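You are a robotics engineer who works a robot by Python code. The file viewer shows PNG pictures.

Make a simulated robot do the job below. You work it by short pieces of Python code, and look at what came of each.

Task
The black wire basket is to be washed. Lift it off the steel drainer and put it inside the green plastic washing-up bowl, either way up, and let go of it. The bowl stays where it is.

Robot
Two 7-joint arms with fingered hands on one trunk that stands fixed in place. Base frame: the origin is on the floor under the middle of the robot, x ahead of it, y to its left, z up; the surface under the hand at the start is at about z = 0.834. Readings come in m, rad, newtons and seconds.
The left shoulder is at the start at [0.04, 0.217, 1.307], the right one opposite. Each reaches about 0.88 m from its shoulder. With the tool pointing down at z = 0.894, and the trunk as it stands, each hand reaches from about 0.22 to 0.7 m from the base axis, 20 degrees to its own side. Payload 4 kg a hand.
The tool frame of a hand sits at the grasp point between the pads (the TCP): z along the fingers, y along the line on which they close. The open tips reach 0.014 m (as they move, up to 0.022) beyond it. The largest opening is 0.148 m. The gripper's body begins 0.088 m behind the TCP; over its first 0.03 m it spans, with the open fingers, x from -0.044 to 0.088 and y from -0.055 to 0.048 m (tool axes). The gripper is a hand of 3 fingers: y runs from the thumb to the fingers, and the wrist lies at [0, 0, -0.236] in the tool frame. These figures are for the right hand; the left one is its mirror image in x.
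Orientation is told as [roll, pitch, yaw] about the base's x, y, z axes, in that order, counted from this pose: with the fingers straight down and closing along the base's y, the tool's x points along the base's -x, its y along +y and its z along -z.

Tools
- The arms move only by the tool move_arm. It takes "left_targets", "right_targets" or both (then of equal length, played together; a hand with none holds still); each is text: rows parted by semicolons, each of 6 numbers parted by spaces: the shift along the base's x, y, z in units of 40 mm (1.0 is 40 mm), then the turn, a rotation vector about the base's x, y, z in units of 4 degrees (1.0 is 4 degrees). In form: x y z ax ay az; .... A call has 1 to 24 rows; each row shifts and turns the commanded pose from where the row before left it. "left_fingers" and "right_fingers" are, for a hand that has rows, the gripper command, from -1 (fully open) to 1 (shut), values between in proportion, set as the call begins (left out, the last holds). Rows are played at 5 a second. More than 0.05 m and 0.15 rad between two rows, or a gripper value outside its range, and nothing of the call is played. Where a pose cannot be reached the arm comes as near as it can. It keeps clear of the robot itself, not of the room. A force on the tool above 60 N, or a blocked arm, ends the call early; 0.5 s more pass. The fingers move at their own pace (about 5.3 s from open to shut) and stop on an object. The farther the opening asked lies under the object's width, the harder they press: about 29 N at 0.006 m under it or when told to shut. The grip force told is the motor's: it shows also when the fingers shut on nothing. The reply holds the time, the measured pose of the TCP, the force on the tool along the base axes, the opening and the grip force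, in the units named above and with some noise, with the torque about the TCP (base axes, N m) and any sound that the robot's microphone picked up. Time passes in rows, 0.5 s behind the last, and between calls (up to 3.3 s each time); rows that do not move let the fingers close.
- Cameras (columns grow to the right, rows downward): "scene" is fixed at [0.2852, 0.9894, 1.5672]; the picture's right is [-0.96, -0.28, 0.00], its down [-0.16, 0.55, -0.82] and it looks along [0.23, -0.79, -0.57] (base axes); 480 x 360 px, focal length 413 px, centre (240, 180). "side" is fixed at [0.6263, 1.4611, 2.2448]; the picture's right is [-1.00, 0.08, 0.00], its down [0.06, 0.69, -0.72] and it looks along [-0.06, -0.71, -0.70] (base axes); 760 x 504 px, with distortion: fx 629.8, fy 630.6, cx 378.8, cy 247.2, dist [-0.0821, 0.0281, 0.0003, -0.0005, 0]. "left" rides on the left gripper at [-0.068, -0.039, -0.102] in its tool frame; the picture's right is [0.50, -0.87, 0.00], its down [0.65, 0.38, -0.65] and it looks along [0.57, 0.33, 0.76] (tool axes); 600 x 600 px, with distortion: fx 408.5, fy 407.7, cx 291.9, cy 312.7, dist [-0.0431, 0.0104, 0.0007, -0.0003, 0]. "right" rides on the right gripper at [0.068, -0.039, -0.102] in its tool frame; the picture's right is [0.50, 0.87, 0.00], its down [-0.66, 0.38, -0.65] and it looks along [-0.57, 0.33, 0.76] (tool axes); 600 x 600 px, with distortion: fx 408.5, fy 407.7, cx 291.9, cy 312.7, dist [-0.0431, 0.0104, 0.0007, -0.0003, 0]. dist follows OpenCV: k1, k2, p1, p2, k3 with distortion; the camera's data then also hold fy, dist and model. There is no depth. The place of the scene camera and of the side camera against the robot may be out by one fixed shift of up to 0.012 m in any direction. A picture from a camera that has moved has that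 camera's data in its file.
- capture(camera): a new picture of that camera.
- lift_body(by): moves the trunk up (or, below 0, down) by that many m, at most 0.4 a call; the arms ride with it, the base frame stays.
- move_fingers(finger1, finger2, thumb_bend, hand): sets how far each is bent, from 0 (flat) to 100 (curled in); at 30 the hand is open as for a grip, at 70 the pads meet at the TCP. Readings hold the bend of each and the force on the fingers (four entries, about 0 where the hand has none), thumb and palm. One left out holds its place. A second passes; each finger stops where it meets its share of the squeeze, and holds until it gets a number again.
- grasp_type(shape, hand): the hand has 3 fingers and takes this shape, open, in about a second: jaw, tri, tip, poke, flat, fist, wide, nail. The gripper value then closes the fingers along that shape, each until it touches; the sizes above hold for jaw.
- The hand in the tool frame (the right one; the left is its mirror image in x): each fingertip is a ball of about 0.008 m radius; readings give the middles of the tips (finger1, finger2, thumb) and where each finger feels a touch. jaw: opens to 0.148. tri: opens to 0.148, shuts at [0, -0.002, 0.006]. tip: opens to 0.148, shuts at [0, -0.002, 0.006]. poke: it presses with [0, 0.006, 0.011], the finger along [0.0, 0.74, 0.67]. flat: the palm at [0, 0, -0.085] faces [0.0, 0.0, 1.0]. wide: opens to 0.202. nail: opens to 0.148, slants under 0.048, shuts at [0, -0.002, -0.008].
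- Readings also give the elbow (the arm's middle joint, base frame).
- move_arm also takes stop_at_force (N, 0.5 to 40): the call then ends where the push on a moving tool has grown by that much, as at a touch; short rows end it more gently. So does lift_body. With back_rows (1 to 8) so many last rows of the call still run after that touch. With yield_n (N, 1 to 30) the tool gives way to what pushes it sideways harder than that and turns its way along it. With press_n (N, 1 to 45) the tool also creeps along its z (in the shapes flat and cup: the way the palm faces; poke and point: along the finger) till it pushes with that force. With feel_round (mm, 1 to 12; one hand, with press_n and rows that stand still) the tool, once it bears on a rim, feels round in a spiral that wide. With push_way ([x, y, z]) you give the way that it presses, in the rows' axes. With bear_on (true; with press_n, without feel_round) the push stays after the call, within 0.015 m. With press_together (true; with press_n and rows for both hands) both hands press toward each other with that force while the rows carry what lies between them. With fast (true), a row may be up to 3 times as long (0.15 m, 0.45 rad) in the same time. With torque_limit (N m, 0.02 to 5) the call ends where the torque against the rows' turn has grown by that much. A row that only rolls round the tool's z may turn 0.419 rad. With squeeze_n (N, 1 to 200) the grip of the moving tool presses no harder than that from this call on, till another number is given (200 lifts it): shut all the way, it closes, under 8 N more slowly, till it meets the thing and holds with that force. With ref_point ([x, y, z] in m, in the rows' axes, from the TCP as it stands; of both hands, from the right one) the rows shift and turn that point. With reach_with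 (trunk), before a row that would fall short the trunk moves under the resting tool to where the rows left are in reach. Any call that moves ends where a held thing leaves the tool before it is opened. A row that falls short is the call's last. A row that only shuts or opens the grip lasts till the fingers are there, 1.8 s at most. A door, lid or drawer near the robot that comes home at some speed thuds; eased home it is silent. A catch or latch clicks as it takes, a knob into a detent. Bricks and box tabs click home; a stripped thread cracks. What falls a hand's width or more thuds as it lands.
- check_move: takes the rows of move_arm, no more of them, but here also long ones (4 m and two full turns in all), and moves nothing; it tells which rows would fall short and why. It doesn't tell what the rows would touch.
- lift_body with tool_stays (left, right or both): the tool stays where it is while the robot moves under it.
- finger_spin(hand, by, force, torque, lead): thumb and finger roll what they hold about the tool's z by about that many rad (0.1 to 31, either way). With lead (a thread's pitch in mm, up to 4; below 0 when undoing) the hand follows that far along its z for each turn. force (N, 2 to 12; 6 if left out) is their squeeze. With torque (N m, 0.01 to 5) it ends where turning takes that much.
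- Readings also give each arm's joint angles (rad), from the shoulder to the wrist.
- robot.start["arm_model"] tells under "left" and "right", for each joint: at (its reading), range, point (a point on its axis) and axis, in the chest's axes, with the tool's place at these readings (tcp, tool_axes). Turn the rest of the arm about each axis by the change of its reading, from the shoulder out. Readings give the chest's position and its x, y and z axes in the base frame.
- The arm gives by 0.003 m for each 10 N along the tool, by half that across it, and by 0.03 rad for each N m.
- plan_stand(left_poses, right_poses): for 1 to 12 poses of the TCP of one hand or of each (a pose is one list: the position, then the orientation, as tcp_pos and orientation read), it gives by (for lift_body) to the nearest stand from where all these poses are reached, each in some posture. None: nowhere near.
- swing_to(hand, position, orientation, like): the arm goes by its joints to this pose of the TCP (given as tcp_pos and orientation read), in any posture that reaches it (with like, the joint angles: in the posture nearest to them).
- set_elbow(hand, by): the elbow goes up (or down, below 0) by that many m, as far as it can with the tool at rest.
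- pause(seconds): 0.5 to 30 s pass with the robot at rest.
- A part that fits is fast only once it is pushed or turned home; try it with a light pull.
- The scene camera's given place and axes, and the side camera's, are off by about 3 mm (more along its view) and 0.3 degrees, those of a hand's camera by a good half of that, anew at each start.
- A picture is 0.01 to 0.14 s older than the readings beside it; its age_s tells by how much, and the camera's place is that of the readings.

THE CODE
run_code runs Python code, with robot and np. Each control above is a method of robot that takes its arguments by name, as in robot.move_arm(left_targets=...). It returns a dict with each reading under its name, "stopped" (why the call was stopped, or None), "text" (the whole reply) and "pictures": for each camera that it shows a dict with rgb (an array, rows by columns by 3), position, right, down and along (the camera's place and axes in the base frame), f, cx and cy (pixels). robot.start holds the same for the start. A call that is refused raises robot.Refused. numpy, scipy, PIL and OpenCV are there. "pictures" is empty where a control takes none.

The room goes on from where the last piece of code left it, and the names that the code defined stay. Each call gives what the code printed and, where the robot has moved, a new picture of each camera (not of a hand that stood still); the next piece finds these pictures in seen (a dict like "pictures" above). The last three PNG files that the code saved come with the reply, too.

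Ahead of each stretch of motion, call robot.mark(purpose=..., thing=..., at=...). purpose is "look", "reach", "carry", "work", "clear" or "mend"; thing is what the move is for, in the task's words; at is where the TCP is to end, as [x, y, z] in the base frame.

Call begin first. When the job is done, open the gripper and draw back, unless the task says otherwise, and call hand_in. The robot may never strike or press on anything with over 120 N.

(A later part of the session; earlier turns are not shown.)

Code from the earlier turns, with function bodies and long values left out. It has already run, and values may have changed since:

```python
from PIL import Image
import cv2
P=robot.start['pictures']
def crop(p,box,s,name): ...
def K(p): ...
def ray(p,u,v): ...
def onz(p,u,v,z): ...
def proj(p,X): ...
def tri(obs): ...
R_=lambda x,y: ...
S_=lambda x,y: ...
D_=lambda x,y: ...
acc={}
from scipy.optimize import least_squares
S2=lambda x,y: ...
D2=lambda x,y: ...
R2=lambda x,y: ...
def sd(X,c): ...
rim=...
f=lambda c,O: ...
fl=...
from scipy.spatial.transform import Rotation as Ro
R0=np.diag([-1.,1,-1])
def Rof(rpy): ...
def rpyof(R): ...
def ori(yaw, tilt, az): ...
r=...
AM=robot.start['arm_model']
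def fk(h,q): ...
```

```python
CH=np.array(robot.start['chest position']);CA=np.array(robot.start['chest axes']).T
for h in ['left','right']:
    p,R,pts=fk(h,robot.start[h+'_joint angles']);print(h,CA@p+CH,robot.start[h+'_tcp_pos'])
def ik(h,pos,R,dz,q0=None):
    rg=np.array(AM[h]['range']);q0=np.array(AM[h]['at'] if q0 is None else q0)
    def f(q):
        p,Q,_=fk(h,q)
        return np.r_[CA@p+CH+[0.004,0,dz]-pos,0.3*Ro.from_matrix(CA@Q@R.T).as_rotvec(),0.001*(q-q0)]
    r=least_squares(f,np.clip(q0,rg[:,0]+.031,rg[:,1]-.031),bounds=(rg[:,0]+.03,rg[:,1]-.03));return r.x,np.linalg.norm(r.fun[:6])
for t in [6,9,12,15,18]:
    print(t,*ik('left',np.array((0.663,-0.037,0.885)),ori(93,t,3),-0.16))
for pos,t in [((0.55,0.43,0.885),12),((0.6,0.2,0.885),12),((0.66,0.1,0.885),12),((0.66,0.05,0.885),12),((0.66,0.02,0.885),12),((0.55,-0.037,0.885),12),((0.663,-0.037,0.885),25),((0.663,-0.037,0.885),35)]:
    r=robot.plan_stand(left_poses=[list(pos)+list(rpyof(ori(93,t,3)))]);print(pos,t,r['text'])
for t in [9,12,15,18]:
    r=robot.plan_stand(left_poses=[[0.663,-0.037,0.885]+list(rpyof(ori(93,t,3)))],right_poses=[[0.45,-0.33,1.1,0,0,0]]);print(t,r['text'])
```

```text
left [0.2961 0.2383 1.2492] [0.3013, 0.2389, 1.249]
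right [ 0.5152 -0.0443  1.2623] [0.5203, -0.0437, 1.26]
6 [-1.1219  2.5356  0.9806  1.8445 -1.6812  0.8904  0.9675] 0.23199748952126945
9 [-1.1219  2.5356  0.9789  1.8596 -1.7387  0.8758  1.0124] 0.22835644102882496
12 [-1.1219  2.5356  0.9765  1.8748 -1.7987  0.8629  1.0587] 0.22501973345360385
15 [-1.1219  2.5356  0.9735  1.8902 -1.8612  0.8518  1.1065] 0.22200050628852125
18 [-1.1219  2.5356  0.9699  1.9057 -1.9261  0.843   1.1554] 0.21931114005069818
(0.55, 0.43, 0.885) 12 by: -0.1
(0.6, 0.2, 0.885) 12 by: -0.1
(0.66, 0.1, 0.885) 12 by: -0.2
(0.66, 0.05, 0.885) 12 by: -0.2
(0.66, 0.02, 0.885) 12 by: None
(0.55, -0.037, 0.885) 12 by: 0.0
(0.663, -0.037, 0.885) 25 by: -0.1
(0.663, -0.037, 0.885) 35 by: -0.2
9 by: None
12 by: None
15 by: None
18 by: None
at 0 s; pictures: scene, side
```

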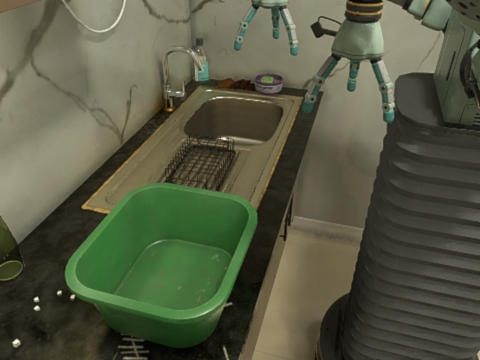

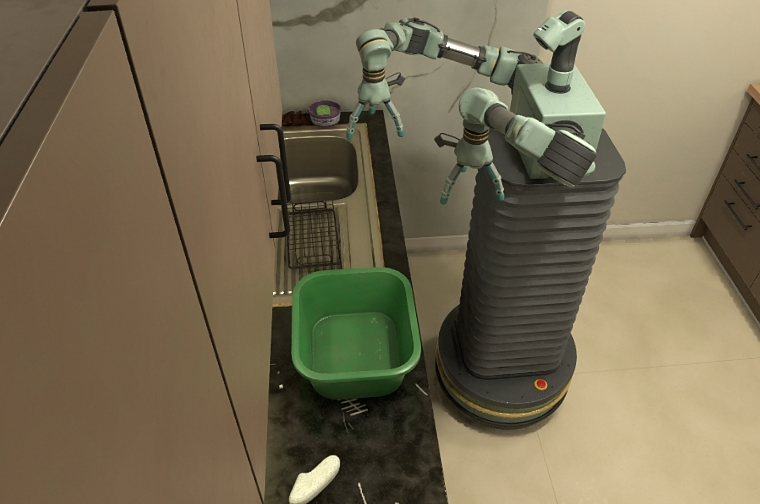

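```python
def rows(p0,Ra,p1,Rb,n):
    d=(np.array(p1)-p0)/0.04/n; w=np.degrees(Ro.from_matrix(Rb@Ra.T).as_rotvec())/4/n
    return '; '.join([' '.join('%.4f'%v for v in np.r_[d,w])]*n)
s=robot.start
pL,RL=np.array(s['left_tcp_pos']),Rof(s['left_orientation']);pR,RR=np.array(s['right_tcp_pos']),Rof(s['right_orientation'])
for x in [0.62,0.64,0.66,0.68]:
    print(x,robot.plan_stand(left_poses=[[x,0.217,0.885,0,0,1.6]])['text'])
for x in [0.64,0.66,0.67,0.68,0.69]:
    print(x,robot.check_move(right_targets=rows(pR,RR,(x,-0.217,1.07),RR,1))['text'])
for t in [9,12,15,18,22]:
    print(t,robot.check_move(left_targets=rows(pL,RL,(0.663,-0.037,1.03),ori(93,t,3),1),right_targets=rows(pR,RR,(0.42,-0.35,1.26),RR,1))['text'])
    print(t,*ik('left',np.array((0.663,-0.037,0.885)),ori(93,t,3),-0.16,[1.85,0.0,-0.8,1.0,-2,2.3,0]))
```

```text
0.62 by: -0.2
0.64 by: -0.2
0.66 by: None
0.68 by: None
0.64 every row is in reach
right fingertips at the last pose, as now bent (base frame): [[0.567, -0.177, 1.065], [0.709, -0.177, 1.065], [0.638, -0.3, 1.065]]
0.66 every row is in reach
right fingertips at the last pose, as now bent (base frame): [[0.587, -0.177, 1.065], [0.729, -0.177, 1.065], [0.658, -0.3, 1.065]]
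0.67 every row is in reach
right fingertips at the last pose, as now bent (base frame): [[0.597, -0.177, 1.065], [0.739, -0.177, 1.065], [0.668, -0.3, 1.065]]
0.68 every row is in reach
right fingertips at the last pose, as now bent (base frame): [[0.607, -0.177, 1.065], [0.749, -0.177, 1.065], [0.678, -0.3, 1.065]]
0.69 right hand would fall short: row 1 (row 1: the arm is stretched; short by 0.004 m and 0.0 rad; no clear posture reaches the last pose from here; it does with the tool turned by [0.0, -0.262, 0.0] rad about the base axes; with reach_with the robot looks for a place from which the rows are in reach)
right fingertips at the last pose, as now bent (base frame): [[0.617, -0.177, 1.065], [0.759, -0.177, 1.065], [0.688, -0.3, 1.065]]
9 left hand would fall short: row 1 (row 1: joint 1, 2 at its end (1 is at the shoulder); short by 0.294 m and 0.942 rad; no clear posture reaches the last pose from here; it does with the tool turned by [0.035, -0.524, 0.0] rad about the base axes; with reach_with the robot looks for a place from which the rows are in reach)
left fingertips at the last pose, as now bent (base frame): [[0.618, 0.031, 1.017], [0.625, -0.111, 1.017], [0.743, -0.034, 1.037]]
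right fingertips at the last pose, as now bent (base frame): [[0.347, -0.31, 1.255], [0.489, -0.31, 1.255], [0.418, -0.433, 1.255]]
9 [ 1.4567 -0.1899 -1.3108  0.5377 -2.5475  1.8153  0.1905] 9.96884507774204e-06
12 left hand would fall short: row 1 (row 1: joint 1, 2 at its end (1 is at the shoulder); short by 0.288 m and 0.925 rad; no clear posture reaches the last pose from here; it does with the tool turned by [0.017, -0.262, 0.0] rad about the base axes; with reach_with the robot looks for a place from which the rows are in reach)
left fingertips at the last pose, as now bent (base frame): [[0.619, 0.031, 1.015], [0.626, -0.111, 1.015], [0.742, -0.034, 1.041]]
right fingertips at the last pose, as now bent (base frame): [[0.347, -0.31, 1.255], [0.489, -0.31, 1.255], [0.418, -0.433, 1.255]]
12 [ 1.433  -0.1328 -1.3113  0.6966 -2.5994  1.8162  0.2834] 4.557135898621231e-06
15 left hand would fall short: row 1 (row 1: joint 1, 2 at its end (1 is at the shoulder); short by 0.283 m and 0.908 rad; no clear posture reaches the last pose from here; it does with the tool turned by [0.017, -0.262, 0.0] rad about the base axes; with reach_with the robot looks for a place from which the rows are in reach)
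left fingertips at the last pose, as now bent (base frame): [[0.619, 0.031, 1.013], [0.627, -0.111, 1.013], [0.742, -0.034, 1.045]]
right fingertips at the last pose, as now bent (base frame): [[0.347, -0.31, 1.255], [0.489, -0.31, 1.255], [0.418, -0.433, 1.255]]
15 [ 1.4124 -0.0931 -1.3103  0.8149 -2.6524  1.8131  0.3561] 4.230807424223423e-06
18 left hand would fall short: row 1 (row 1: joint 1, 2 at its end (1 is at the shoulder); short by 0.277 m and 0.908 rad; no clear posture reaches the last pose from here; it does with the tool turned by [0.017, -0.262, 0.0] rad about the base axes; with reach_with the robot looks for a place from which the rows are in reach)
left fingertips at the last pose, as now bent (base frame): [[0.62, 0.031, 1.011], [0.628, -0.111, 1.011], [0.741, -0.034, 1.049]]
right fingertips at the last pose, as now bent (base frame): [[0.347, -0.31, 1.255], [0.489, -0.31, 1.255], [0.418, -0.433, 1.255]]
18 [ 1.3931 -0.0622 -1.3099  0.9125 -2.707   1.8095  0.4176] 5.056105779385888e-06
22 left hand would fall short: row 1 (row 1: joint 1, 2 at its end (1 is at the shoulder); short by 0.272 m and 0.873 rad; no clear posture reaches the last pose from here; it does with the tool turned by [0.017, -0.262, 0.0] rad about the base axes; with reach_with the robot looks for a place from which the rows are in reach)
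left fingertips at the last pose, as now bent (base frame): [[0.622, 0.031, 1.009], [0.629, -0.111, 1.009], [0.739, -0.034, 1.055]]
right fingertips at the last pose, as now bent (base frame): [[0.347, -0.31, 1.255], [0.489, -0.31, 1.255], [0.418, -0.433, 1.255]]
22 [ 1.3683 -0.0295 -1.3112  1.0221 -2.7821  1.8054  0.4881] 6.2196584255052715e-06
at 0 s; pictures: scene, side
```

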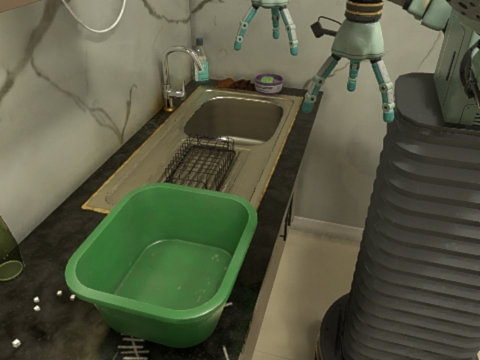

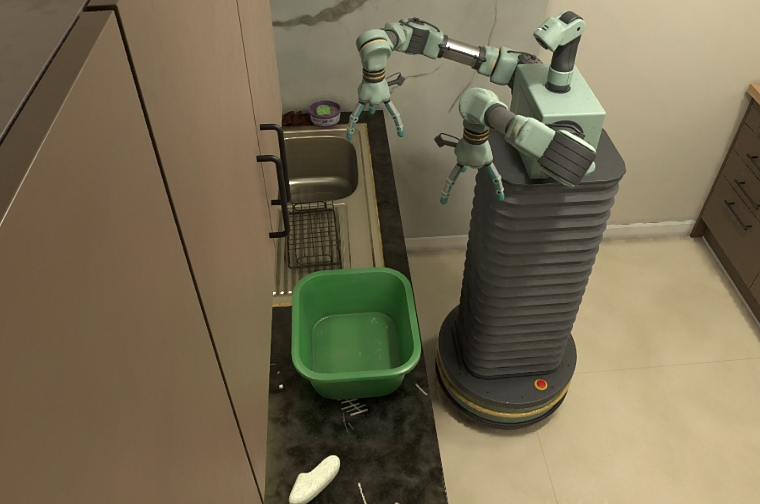

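```python
rg=np.array(AM['left']['range'])
RG=ori(93,10,3)
for q3 in [-0.9,-1.3,-1.7,-2.1]:
    q,e=ik('left',np.array((0.61,-0.02,1.17)),RG,0,[1.6,0.0,q3,1.0,-2.3,2.0,0.3])
    print('q3',q3,q,round(e,5))
    for pos,R in [((0.657,-0.037,0.885),RG),((0.64,0.0,1.08),RG),((0.543,0.44,1.08),ori(90,10,0)),((0.543,0.44,0.885),ori(90,10,0))]:
        q2,e=ik('left',np.array(pos),R,-0.15,q);print('   ',q2,round(e,5),'elbow',fk('left',q2)[2][3]+CH+[0,0,-.15])
    qa=np.array(AM['left']['at'])
    for u in np.linspace(0,1,6):
        p,R,pts=fk('left',qa+u*(q-qa));print('      ',p+CH,R[:,2],pts[3]+CH)
# rectified top view of the basket's grid
def topview(p,z,x0=0.60,x1=0.84,y0=-0.21,y1=0.11,s=3500):
    ys=np.linspace(y1,y0,int((y1-y0)*s));xs=np.linspace(x1,x0,int((x1-x0)*s))
    Y,X=np.meshgrid(ys,xs);uv=proj(p,np.c_[X.ravel(),Y.ravel(),np.full(X.size,z)]).reshape(*X.shape,2).astype(np.float32)
    im=cv2.remap(p['rgb'],uv[...,0],uv[...,1],cv2.INTER_CUBIC)
    for x in np.arange(np.ceil(x0*50)/50,x1,0.02): cv2.putText(im,'-%.2f'%x,(0,int((x1-x)*s)+5),0,.5,(255,0,0),1)
    for y in np.arange(np.ceil(y0*50)/50,y1,0.02): cv2.putText(im,'|%.2f'%y,(int((y1-y)*s)-2,14),0,.45,(255,0,0),1)
    return im
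Image.fromarray(topview(acc['right'],0.895)).save('a.png')
Image.fromarray(topview(acc['scene'],0.895)).save('b.png')
Image.fromarray(topview(acc['side'],0.895)).save('c.png')
```

```text
q3 -0.9 [ 1.6376  0.0267 -1.337   1.0764 -2.525   2.1449  0.3294] 0.0
    [ 1.4262 -0.141  -1.3255  0.6685 -2.5675  1.8164  0.2683] 1e-05 elbow [0.3953 0.137  1.114 ]
    [ 1.7666 -0.0266 -1.3554  0.8012 -2.4723  2.173   0.1093] 1e-05 elbow [0.3961 0.178  1.2355]
    [ 1.8045  1.0253 -1.4187  1.4068 -2.3627  2.2205 -0.4056] 0.0 elbow [0.2481 0.514  1.2123]
    [ 1.2884  1.0809 -1.2736  1.5225 -2.3136  1.7462 -0.1155] 1e-05 elbow [0.2324 0.526  1.1115]
       [0.2963 0.2383 1.251 ] [ 0.0081  0.0001 -1.    ] [0.1725 0.4881 1.5154]
       [0.36   0.3726 1.2623] [ 0.2516 -0.2418 -0.9372] [0.0731 0.5697 1.4016]
       [0.4177 0.4171 1.1731] [ 0.3108 -0.4885 -0.8154] [0.0954 0.5744 1.2458]
       [0.5124 0.2986 1.0931] [ 0.1463 -0.6454 -0.7498] [0.2247 0.4988 1.162 ]
       [0.5772 0.11   1.0989] [-0.0354 -0.4881 -0.8721] [0.3621 0.3619 1.2077]
       [ 0.6066 -0.0197  1.1724] [ 0.1775  0.0102 -0.9841] [0.4048 0.1977 1.3397]
q3 -1.3 [ 1.6773  0.0344 -1.4195  1.0764 -2.4039  2.0657  0.3842] 0.0
    [ 1.4561 -0.1351 -1.4232  0.6685 -2.4472  1.7666  0.3058] 1e-05 elbow [0.3965 0.1386 1.1217]
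    [ 1.7975 -0.0212 -1.4417  0.8012 -2.3511  2.1096  0.151 ] 1e-05 elbow [0.3943 0.1795 1.244 ]
    [ 1.8685  1.0286 -1.5225  1.4068 -2.2799  2.1516 -0.3642] 0.0 elbow [0.2444 0.5145 1.2223]
    [ 1.3755  1.0905 -1.4064  1.5225 -2.2399  1.6759 -0.0749] 1e-05 elbow [0.2328 0.5275 1.125 ]
       [0.2963 0.2383 1.251 ] [ 0.0081  0.0001 -1.    ] [0.1725 0.4881 1.5154]
       [0.3587 0.3692 1.2612] [ 0.2432 -0.2592 -0.9347] [0.0726 0.5697 1.402 ]
       [0.4178 0.408  1.1733] [ 0.3002 -0.5188 -0.8005] [0.0963 0.5744 1.2469]
       [0.5118 0.2853 1.097 ] [ 0.1288 -0.6726 -0.7288] [0.2275 0.4991 1.1661]
       [0.5733 0.0992 1.1021] [-0.0525 -0.5024 -0.8631] [0.3642 0.3629 1.2166]
       [ 0.6066 -0.0197  1.1724] [ 0.1775  0.0102 -0.9841] [0.4036 0.2    1.3518]
q3 -1.7 [ 1.7225  0.0392 -1.5126  1.0764 -2.2731  1.979   0.4367] 0.0
    [ 1.4892 -0.132  -1.5301  0.6685 -2.3162  1.7111  0.3423] 1e-05 elbow [0.3975 0.1394 1.1303]
    [ 1.8321 -0.0184 -1.5375  0.8012 -2.2204  2.0412  0.19  ] 1e-05 elbow [0.3919 0.1803 1.2535]
    [ 1.9413  1.0282 -1.6401  1.4068 -2.191   2.0771 -0.3239] 0.0 elbow [0.2405 0.5145 1.2337]
    [ 1.4694  1.0945 -1.5476  1.5225 -2.1652  1.6036 -0.0368] 1e-05 elbow [0.2336 0.5281 1.1391]
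       [0.2963 0.2383 1.251 ] [ 0.0081  0.0001 -1.    ] [0.1725 0.4881 1.5154]
       [0.3573 0.3655 1.2598] [ 0.2343 -0.2787 -0.9314] [0.072  0.5697 1.4021]
       [0.418  0.3979 1.1734] [ 0.2881 -0.5521 -0.7825] [0.0976 0.5743 1.2475]
       [0.5109 0.2702 1.1012] [ 0.1081 -0.7018 -0.7042] [0.231  0.4988 1.1704]
       [0.5685 0.0868 1.1054] [-0.0726 -0.5172 -0.8528] [0.3668 0.3631 1.2265]
       [ 0.6066 -0.0197  1.1724] [ 0.1775  0.0102 -0.9841] [0.4017 0.2014 1.3654]
q3 -2.1 [ 1.7733  0.0395 -1.6166  1.0765 -2.1325  1.8854  0.4846] 0.0
    [ 1.5254 -0.1326 -1.646   0.6685 -2.1744  1.6502  0.3762] 1e-05 elbow [0.398  0.1392 1.1398]
    [ 1.8703 -0.0191 -1.643   0.8013 -2.0805  1.9686  0.2247] 1e-05 elbow [0.3889 0.1801 1.2638]
    [ 2.0228  1.0225 -1.7726  1.4068 -2.0946  1.9958 -0.2855] 1e-05 elbow [0.2364 0.5135 1.2468]
    [ 1.5696  1.0921 -1.6982  1.5225 -2.0872  1.5275 -0.0007] 1e-05 elbow [0.235  0.5277 1.154 ]
       [0.2963 0.2383 1.251 ] [ 0.0081  0.0001 -1.    ] [0.1725 0.4881 1.5154]
       [0.3558 0.3615 1.2583] [ 0.2248 -0.3004 -0.927 ] [0.0713 0.5698 1.4019]
       [0.4182 0.3867 1.1733] [ 0.2743 -0.5885 -0.7606] [0.0992 0.5741 1.2476]
       [0.5096 0.253  1.1055] [ 0.0834 -0.7328 -0.6754] [0.2354 0.4979 1.1747]
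       [0.5626 0.0727 1.1083] [-0.0962 -0.5323 -0.8411] [0.3698 0.362  1.2376]
       [ 0.6066 -0.0197  1.1724] [ 0.1775  0.0102 -0.9841] [0.399  0.2015 1.3806]
at 0 s; pictures: a.png, b.png, c.png
```

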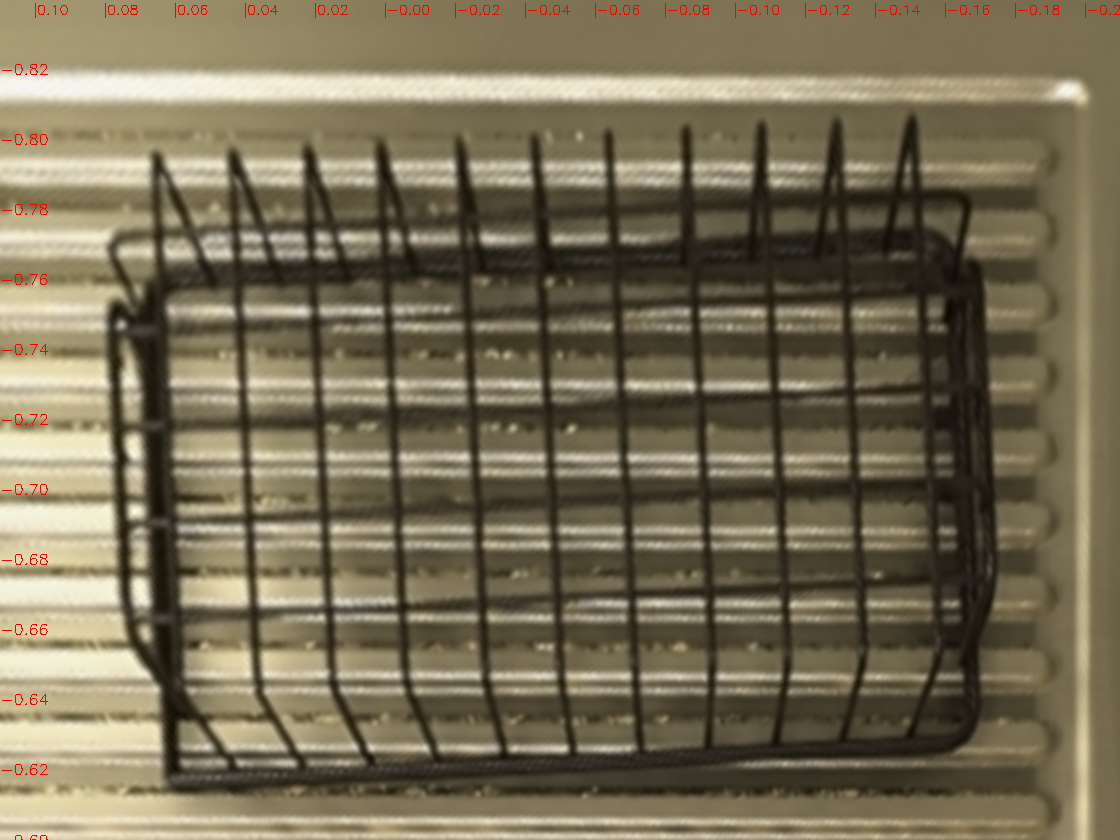

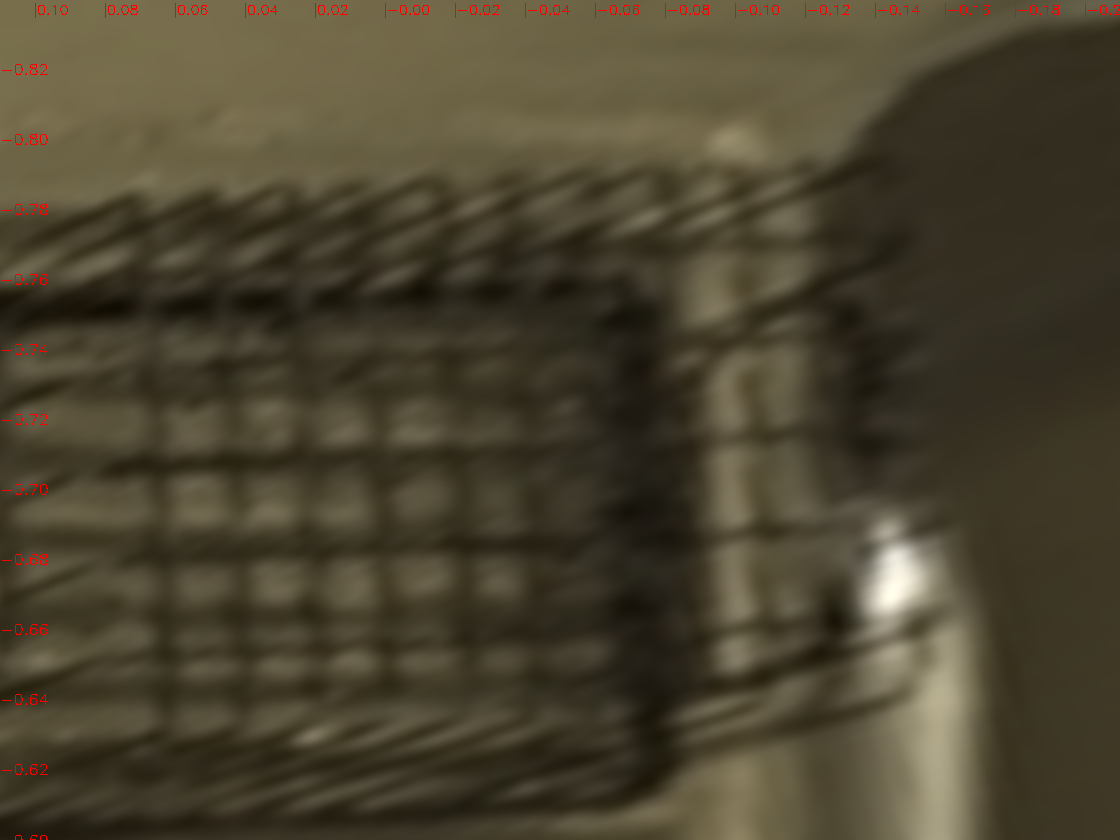

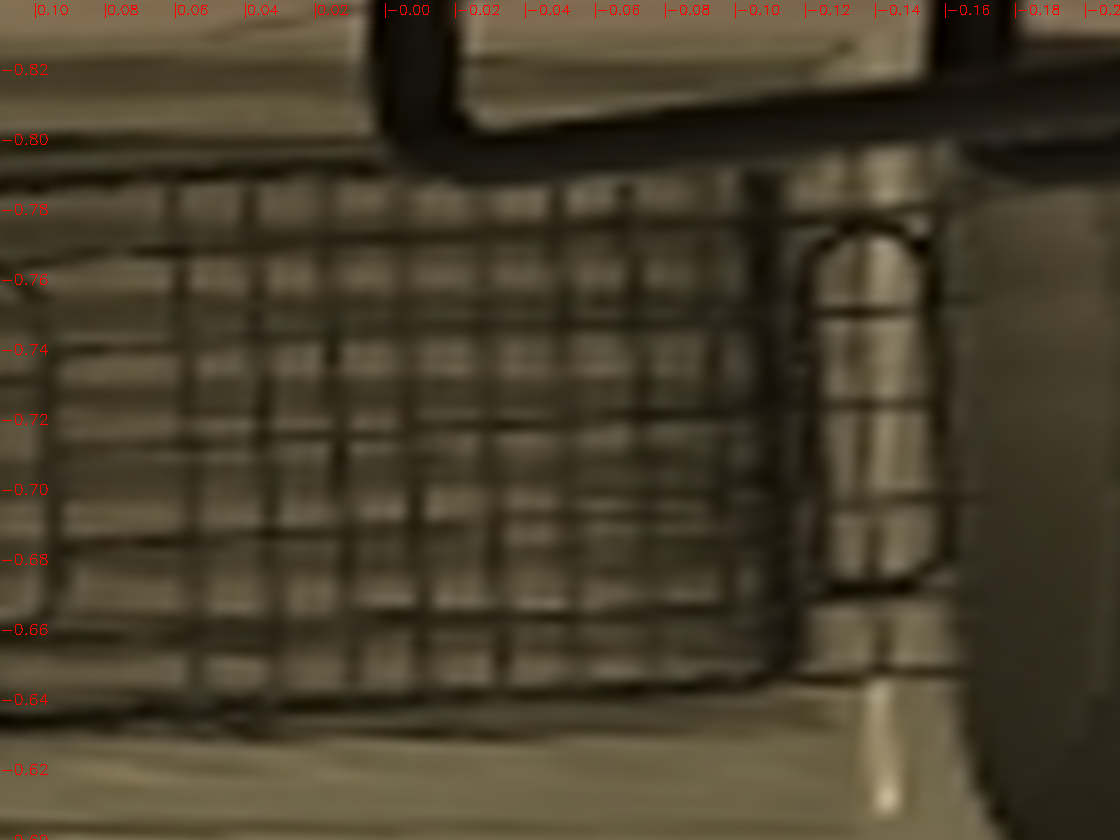

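```python
pS=np.array((0.615,-0.025,1.18))
qS,e=ik('left',pS,RG,0,[1.6,0.0,-2.1,1.0,-2.3,2.0,0.3]);print(qS,e,np.linalg.norm(np.diff(fk('left',qS)[2][[1,5]],axis=0)))
for p1,yaw in [(pL,0),((0.36,0.24,1.24),20),((0.40,0.24,1.23),30),((0.40,0.28,1.23),30),((0.36,0.28,1.23),30),((0.36,0.28,1.23),0)]:
    qa,e=ik('left',np.array(p1),ori(yaw,0,0),0)
    tr=np.array([fk('left',qa+u*(qS-qa))[0]+CH for u in np.linspace(0,1,30)])
    d=(tr[-1]-tr[0]);t=np.clip((tr-tr[0])@d/(d@d),0,1)
    dev=np.linalg.norm(tr-tr[0]-t[:,None]*d,axis=1).max()
    print(p1,yaw,qa,round(e,4),'dev',dev.round(3),'minz',tr[:,2].min().round(3),'len',(np.linalg.norm(np.diff(tr,axis=0),axis=1).sum()+np.linalg.norm(p1-pL)).round(3))
    print(robot.check_move(left_targets=rows(pL,RL,p1,ori(yaw,0,0),8),right_targets=rows(pR,RR,(0.50,-0.30,1.26),RR,8))['text'].split('\n')[0])
print(robot.plan_stand(left_poses=[list(pS)+list(rpyof(RG))],right_poses=[[0.5,-0.30,1.26,0,0,0]])['text'])
```

```text
[ 1.7915  0.0101 -1.6227  1.0137 -2.1167  1.8948  0.446 ] 2.0893154447245416e-06 0.5929385584945842
[0.3013 0.2389 1.249 ] 0 [-0.5051  2.2403  0.9791  2.3519 -1.4287  1.6784 -0.8806] 0.0 dev 0.217 minz 1.101 len 0.773
every row is in reach
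(0.36, 0.24, 1.24) 20 [-0.5962  2.31    0.9219  2.1813 -1.4773  1.6398 -0.6355] 0.0 dev 0.232 minz 1.068 len 0.923
every row is in reach
(0.4, 0.24, 1.23) 30 [-0.6698  2.3611  0.9004  2.0583 -1.496   1.6111 -0.5257] 0.0 dev 0.255 minz 1.046 len 1.043
every row is in reach
(0.4, 0.28, 1.23) 30 [-0.6262  2.2743  0.8383  2.0409 -1.5443  1.6681 -0.6454] 0.0 dev 0.22 minz 1.041 len 1.003
every row is in reach
(0.36, 0.28, 1.23) 30 [-0.5611  2.2088  0.8452  2.1805 -1.5496  1.6897 -0.5697] 0.0 dev 0.205 minz 1.06 len 0.886
every row is in reach
(0.36, 0.28, 1.23) 0 [-0.5634  2.2075  0.8485  2.1805 -1.5516  1.6924 -1.0933] 0.0 dev 0.205 minz 1.06 len 0.886
every row is in reach
by: None
at 0 s; pictures: scene, side
```

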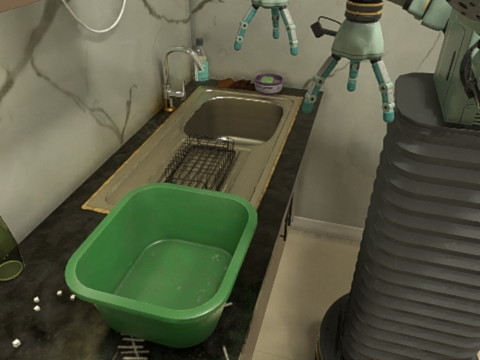

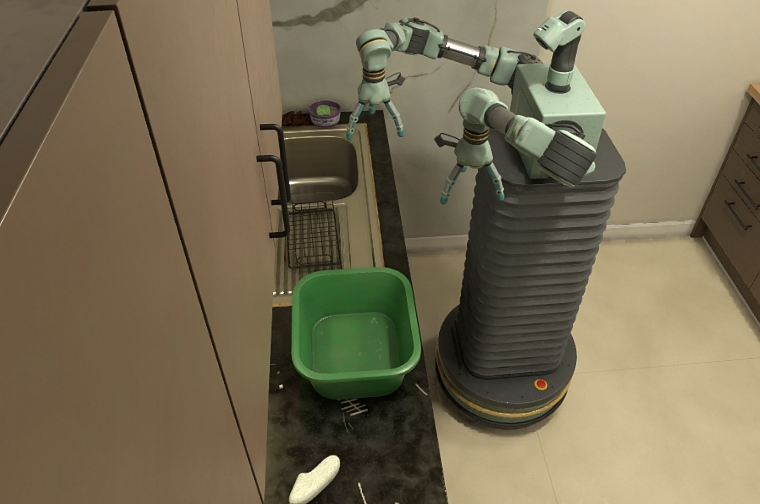

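```python
qa=np.array(AM['left']['at'])
for p1 in [(0.6,-0.02,1.18),(0.6,0.02,1.18),(0.6,0.05,1.18),(0.61,0.08,1.18),(0.58,0.03,1.18)]:
    qS,e=ik('left',np.array(p1),RG,0,[1.6,0.0,-2.1,1.0,-2.3,2.0,0.3])
    tr=np.array([fk('left',qa+u*(qS-qa))[0]+CH for u in np.linspace(0,1,30)])
    d=(tr[-1]-tr[0]);t=np.clip((tr-tr[0])@d/(d@d),0,1)
    dev=np.linalg.norm(tr-tr[0]-t[:,None]*d,axis=1).max()
    print(p1,qS,dev.round(3),tr[:,2].min().round(3),robot.plan_stand(left_poses=[list(p1)+list(rpyof(RG))],right_poses=[[0.5,-0.30,1.26,0,0,0]])['text'],robot.plan_stand(left_poses=[list(p1)+list(rpyof(RG))])['text'])
    print(robot.check_move(left_targets=rows(pL,RL,p1,RG,1),right_targets=rows(pR,RR,(0.5,-0.30,1.26),RR,1))['text'].split('\n')[0])
```

```text
(0.6, -0.02, 1.18) [ 1.7909  0.0556 -1.6058  1.1282 -2.1343  1.9084  0.5089] 0.206 1.112 by: None by: None
left hand would fall short: row 1 (row 1: joint 1, 2 at its end (1 is at the shoulder); short by 0.211 m and 0.855 rad; no clear posture reaches the last pose from here; it does with the tool turned by [-0.262, -0.017, -0.052] rad about the base axes; with reach_with the robot looks for a place from which the rows are in reach)
(0.6, 0.02, 1.18) [ 1.7922  0.1628 -1.6066  1.2307 -2.1355  1.9066  0.5051] 0.197 1.117 by: None by: None
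left hand would fall short: row 1 (row 1: joint 1, 2 at its end (1 is at the shoulder); short by 0.176 m and 0.75 rad; no clear posture reaches the last pose from here; it does with the tool turned by [-0.175, -0.192, -0.035] rad about the base axes; with reach_with the robot looks for a place from which the rows are in reach)
(0.6, 0.05, 1.18) [ 1.7949  0.2387 -1.6105  1.2922 -2.1328  1.9029  0.4923] 0.192 1.12 by: 0.0 by: 0.0
left hand would fall short: row 1 (row 1: joint 1, 2 at its end (1 is at the shoulder); short by 0.149 m and 0.663 rad; another posture of the arm reaches the last pose; with reach_with the robot looks for a place from which the rows are in reach)
(0.61, 0.08, 1.18) [ 1.7987  0.2929 -1.6254  1.286  -2.1204  1.8891  0.438 ] 0.192 1.119 by: 0.0 by: 0.0
left hand would fall short: row 1 (row 1: joint 1, 2 at its end (1 is at the shoulder); short by 0.13 m and 0.593 rad; another posture of the arm reaches the last pose; with reach_with the robot looks for a place from which the rows are in reach)
(0.58, 0.03, 1.18) [ 1.7917  0.2211 -1.5892  1.3623 -2.151   1.9247  0.57  ] 0.185 1.126 by: None by: None
left hand would fall short: row 1 (row 1: joint 1, 2 at its end (1 is at the shoulder); short by 0.156 m and 0.716 rad; no clear posture reaches the last pose from here; it does with the tool turned by [-0.175, -0.192, -0.035] rad about the base axes; with reach_with the robot looks for a place from which the rows are in reach)
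at 0 s; pictures: scene, side
```

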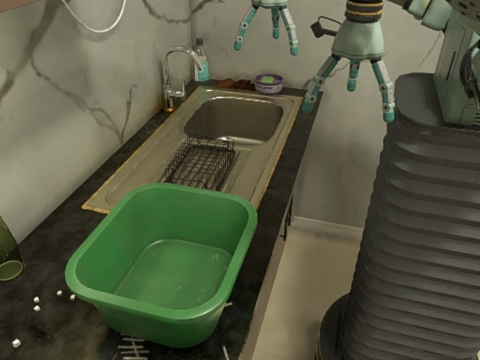

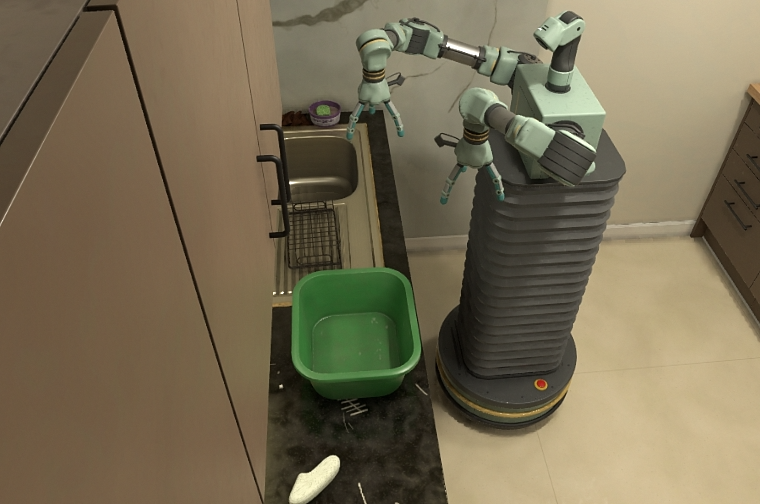

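```python
robot.mark(purpose='clear',thing='room for the left hand over the black wire basket',at=[0.50,-0.30,1.26])
r=robot.move_arm(right_targets=rows(pR,RR,(0.50,-0.30,1.26),RR,8));print(r['text']);last=r
for p1 in [(0.615,-0.025,1.18),(0.6,-0.02,1.18),(0.6,0.02,1.18),(0.657,-0.037,0.885)]:
    print(p1,robot.plan_stand(left_poses=[list(p1)+list(rpyof(RG))])['text'])
for p1 in [(0.657,-0.037,1.035),(0.64,-0.037,1.035),(0.62,-0.037,1.035)]:
    print(robot.check_move(left_targets=rows(pL,RL,p1,RG,1))['text'].split('\n')[0])
def cap(c,n=5):
    ps=[robot.capture(camera=c)['pictures'][c] for i in range(n)]
    p=dict(ps[-1]);p['rgb']=np.mean([q['rgb'] for q in ps],0).astype(np.uint8)
    for k in ['position','right','down','along']: p[k]=np.mean([q[k] for q in ps],0)
    return p
r2=cap('right');Image.fromarray(topview(r2,0.895)).save('a.png')
```

```text
time: 3.0
left_tcp_pos: [0.3018, 0.237, 1.2484]
left_orientation: [0.0, 0.001, 0.003]
left_wrist_force: [0.0, 0.3, -0.9]
left_ft_torque: [-0.02, 0.02, 0.01]
left_opening: 0.1482
left_finger_force: 0.2
left_shape: jaw
left_bend: [30.0, 30.0, 30.0]
left_finger forces: [0.0, 0.1, 0.0, 0.0, 0.1, 0.1]
left_fingertips: [[-0.0708, 0.0409, 0.0063], [0.0713, 0.0403, 0.0064], [0.0003, -0.0821, 0.0063]]
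left_joint angles: [-0.504, 2.239, 0.983, 2.356, -1.426, 1.674, -0.871]
left_elbow: [0.1727, 0.4897, 1.5114]
right_tcp_pos: [0.4992, -0.3027, 1.261]
right_orientation: [-0.001, 0.002, 0.0]
right_wrist_force: [0.1, -0.9, 0.1]
right_ft_torque: [-0.04, 0.0, -0.01]
right_opening: 0.1478
right_finger_force: 0.1
right_shape: jaw
right_bend: [30.0, 30.0, 30.0]
right_finger forces: [0.0, 0.0, 0.0, 0.0, 0.0, 0.0]
right_fingertips: [[0.071, 0.0409, 0.006], [-0.0715, 0.0407, 0.0058], [-0.0001, -0.0827, 0.0063]]
right_joint angles: [1.97, 0.834, -1.566, 1.574, -2.187, 2.375, 1.461]
right_elbow: [0.2886, -0.4671, 1.4101]
right joints allow a turn about the tool's z of: [1.92, -4.538]
trunk travel left (down, up): [-0.476, 0.029]
chest position: [0.0055, -0.0007, 1.3065]
chest axes: [[1.0, 0.0, -0.0037], [0.0, 1.0, 0.0001], [0.0037, -0.0001, 1.0]]
(0.615, -0.025, 1.18) by: 0.0
(0.6, -0.02, 1.18) by: 0.0
(0.6, 0.02, 1.18) by: 0.0
(0.657, -0.037, 0.885) by: None
left hand would fall short: row 1 (row 1: joint 1, 2 at its end (1 is at the shoulder); short by 0.287 m and 0.942 rad; another posture of the arm reaches the last pose; with reach_with the robot looks for a place from which the rows are in reach)
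left hand would fall short: row 1 (row 1: joint 1, 2 at its end (1 is at the shoulder); short by 0.277 m and 0.925 rad; another posture of the arm reaches the last pose; with reach_with the robot looks for a place from which the rows are in reach)
left hand would fall short: row 1 (row 1: joint 1, 2 at its end (1 is at the shoulder); short by 0.266 m and 0.908 rad; another posture of the arm reaches the last pose; with reach_with the robot looks for a place from which the rows are in reach)
at 3 s; pictures: scene, right, side, a.png
```

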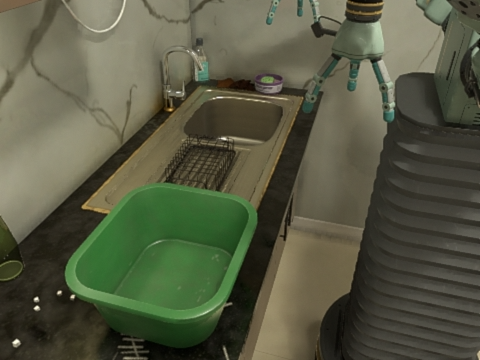

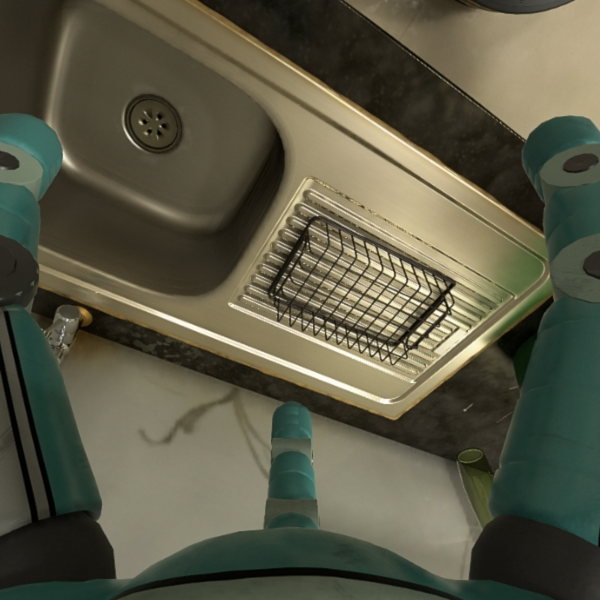

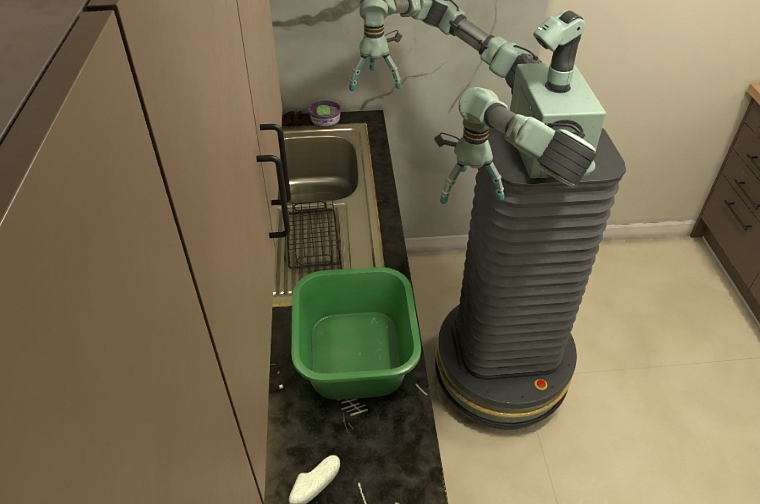

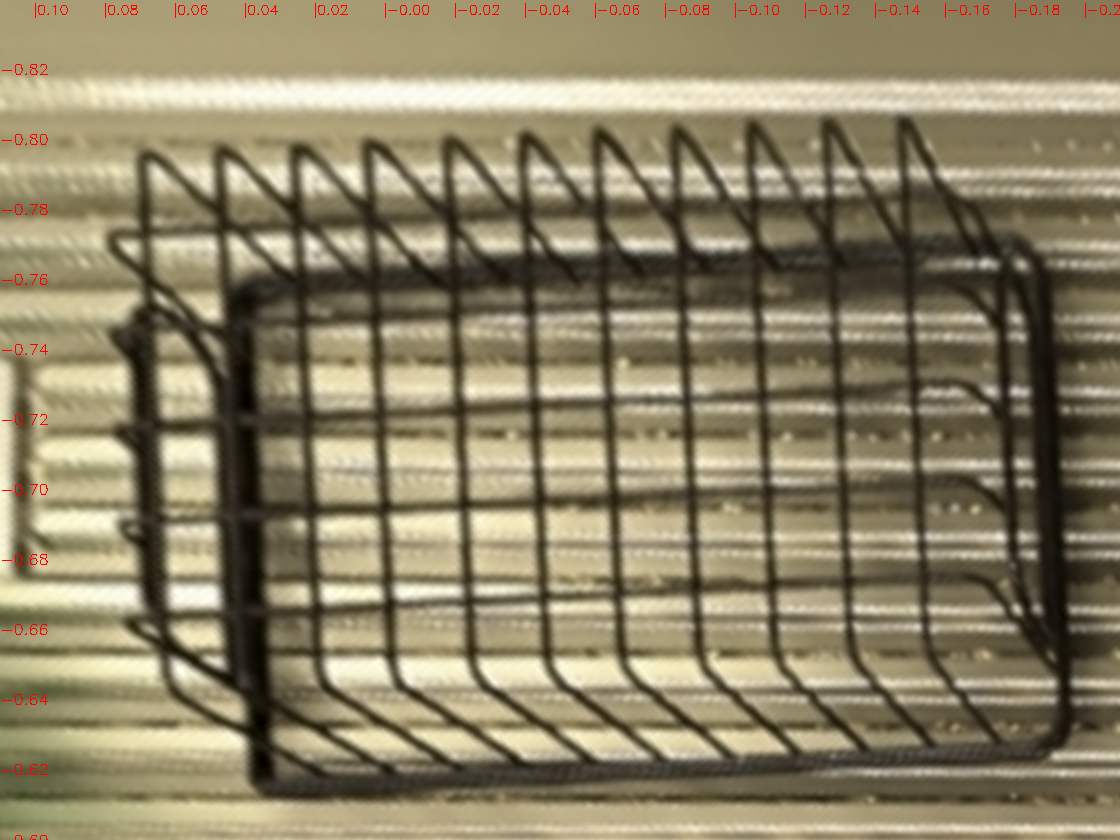

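```python
for p1 in [(0.615,-0.03,1.18),(0.6,0.02,1.18),(0.6,0.05,1.18)]:
    qS,e=ik('left',np.array(p1),RG,0,[1.6,0.0,-2.1,1.0,-2.3,2.0,0.3])
    robot.mark(purpose='reach',thing='black wire basket',at=list(p1))
    try:
        r=robot.swing_to(hand='left',position=list(p1),orientation=[float(v) for v in rpyof(RG)],like=[float(v) for v in qS]);print(r['text']);last=r;break
    except robot.Refused as ex: print(p1,'refused',ex)
```

```text
time: 9.3
left_tcp_pos: [0.6141, -0.0305, 1.1805]
left_orientation: [-0.172, 0.0, 1.623]
left_wrist_force: [0.1, -0.2, -0.1]
left_ft_torque: [0.03, 0.0, 0.02]
left_opening: 0.1482
left_finger_force: 0.0
left_shape: jaw
left_bend: [30.0, 30.0, 30.0]
left_finger forces: [0.0, 0.1, 0.1, 0.0, 0.0, 0.0]
left_fingertips: [[-0.0708, 0.0409, 0.0063], [0.0713, 0.0403, 0.0064], [0.0003, -0.0821, 0.0063]]
left_joint angles: [1.798, 0.007, -1.618, 1.021, -2.121, 1.901, 0.452]
left_elbow: [0.3949, 0.1889, 1.387]
right_tcp_pos: [0.4976, -0.3026, 1.2614]
right_orientation: [-0.001, 0.002, 0.0]
right_wrist_force: [0.2, 0.2, -0.2]
right_ft_torque: [0.02, 0.02, 0.0]
right_opening: 0.1478
right_finger_force: 0.1
right_shape: jaw
right_bend: [30.0, 30.0, 30.0]
right_finger forces: [0.0, 0.0, 0.1, 0.1, 0.1, 0.0]
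right_fingertips: [[0.071, 0.0409, 0.006], [-0.0715, 0.0407, 0.0058], [-0.0001, -0.0827, 0.0063]]
right_joint angles: [1.972, 0.836, -1.564, 1.583, -2.187, 2.379, 1.466]
right_elbow: [0.2869, -0.4675, 1.4113]
trunk travel left (down, up): [-0.476, 0.029]
chest position: [0.0078, -0.0027, 1.3054]
chest axes: [[1.0, 0.0, -0.005], [0.0, 1.0, 0.0015], [0.005, -0.0015, 1.0]]
at 9 s; pictures: scene, left, side
```

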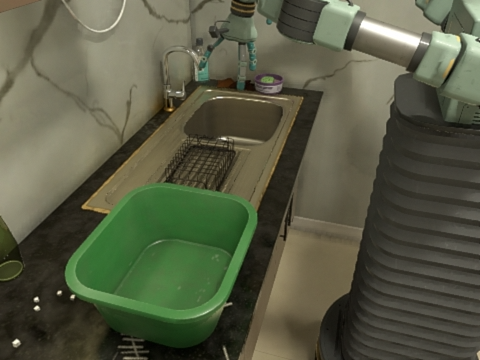

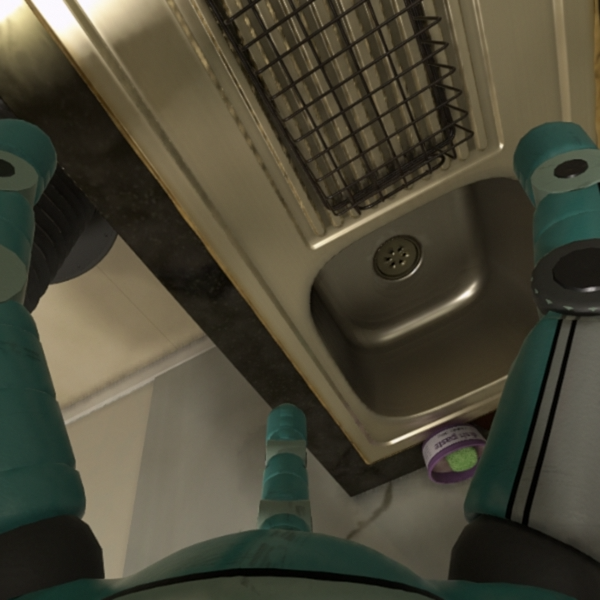

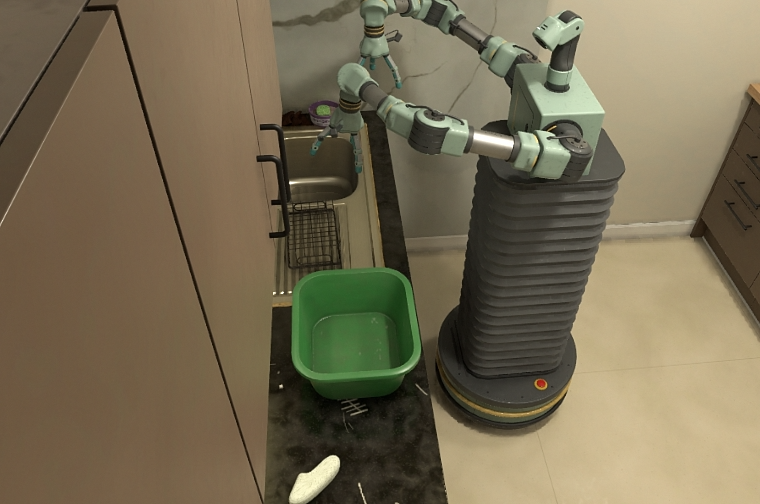

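```python
l1=cap('left')
def cur(r=None):
    r=r or last
    return np.array(r['left_tcp_pos']),Rof(r['left_orientation'])
p,R=cur();dz=np.array([0,0,.15]);RB=ori(90,10,0)
way=[(p,R),(np.array((0.662,-0.037,0.885))+dz,RG),(np.array((0.64,0.0,1.08))+dz,RG),(np.array((0.543,0.44,1.08))+dz,RB),(np.array((0.543,0.44,0.88))+dz,RB)]
t=robot.check_move(left_targets='; '.join(rows(*a,*b,2) for a,b in zip(way,way[1:])))['text'];print(t)
if t.startswith('every'):
    robot.mark(purpose='reach',thing='black wire basket',at=[0.614,-0.03,1.03])
    last=robot.lift_body(by=-0.15);print(last['text'])
    l2=cap('left');r3=cap('right')
    Image.fromarray(topview(l2,0.900)).save('a.png');Image.fromarray(topview(r3,0.900)).save('b.png');Image.fromarray(topview(l1,0.900)).save('c.png')
```

```text
every row is in reach
left fingertips at the last pose, as now bent (base frame): [[0.505, 0.512, 1.016], [0.505, 0.37, 1.016], [0.626, 0.441, 1.038]]
time: 11.8
left_tcp_pos: [0.6151, -0.0301, 1.0307]
left_orientation: [-0.174, 0.0, 1.623]
left_wrist_force: [0.5, 0.3, -0.3]
left_ft_torque: [0.01, 0.03, -0.01]
left_opening: 0.1482
left_finger_force: 0.0
left_shape: jaw
left_bend: [30.0, 30.0, 30.0]
left_finger forces: [0.0, 0.0, 0.0, 0.0, 0.1, 0.0]
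left_fingertips: [[-0.0708, 0.0409, 0.0063], [0.0713, 0.0403, 0.0064], [0.0003, -0.0821, 0.0063]]
left_joint angles: [1.808, 0.005, -1.637, 1.014, -2.094, 1.885, 0.454]
left_elbow: [0.3951, 0.1892, 1.2384]
right_tcp_pos: [0.4981, -0.3025, 1.1117]
right_orientation: [-0.001, 0.002, -0.001]
right_wrist_force: [0.3, 0.3, 0.7]
right_ft_torque: [-0.02, -0.02, -0.05]
right_opening: 0.1478
right_finger_force: 0.1
right_shape: jaw
right_bend: [30.0, 30.0, 30.0]
right_finger forces: [0.0, 0.1, 0.1, 0.0, 0.0, 0.1]
right_fingertips: [[0.071, 0.0409, 0.006], [-0.0715, 0.0407, 0.0058], [-0.0001, -0.0827, 0.0063]]
right_joint angles: [1.963, 0.834, -1.546, 1.578, -2.208, 2.4, 1.452]
right_elbow: [0.2878, -0.4688, 1.2575]
trunk travel left (down, up): [-0.326, 0.179]
chest position: [0.0058, -0.0031, 1.1547]
chest axes: [[1.0, 0.0, -0.0049], [0.0, 1.0, 0.0015], [0.0049, -0.0015, 1.0]]
at 12 s; pictures: scene, right, left, side, a.png, b.png, c.png
```

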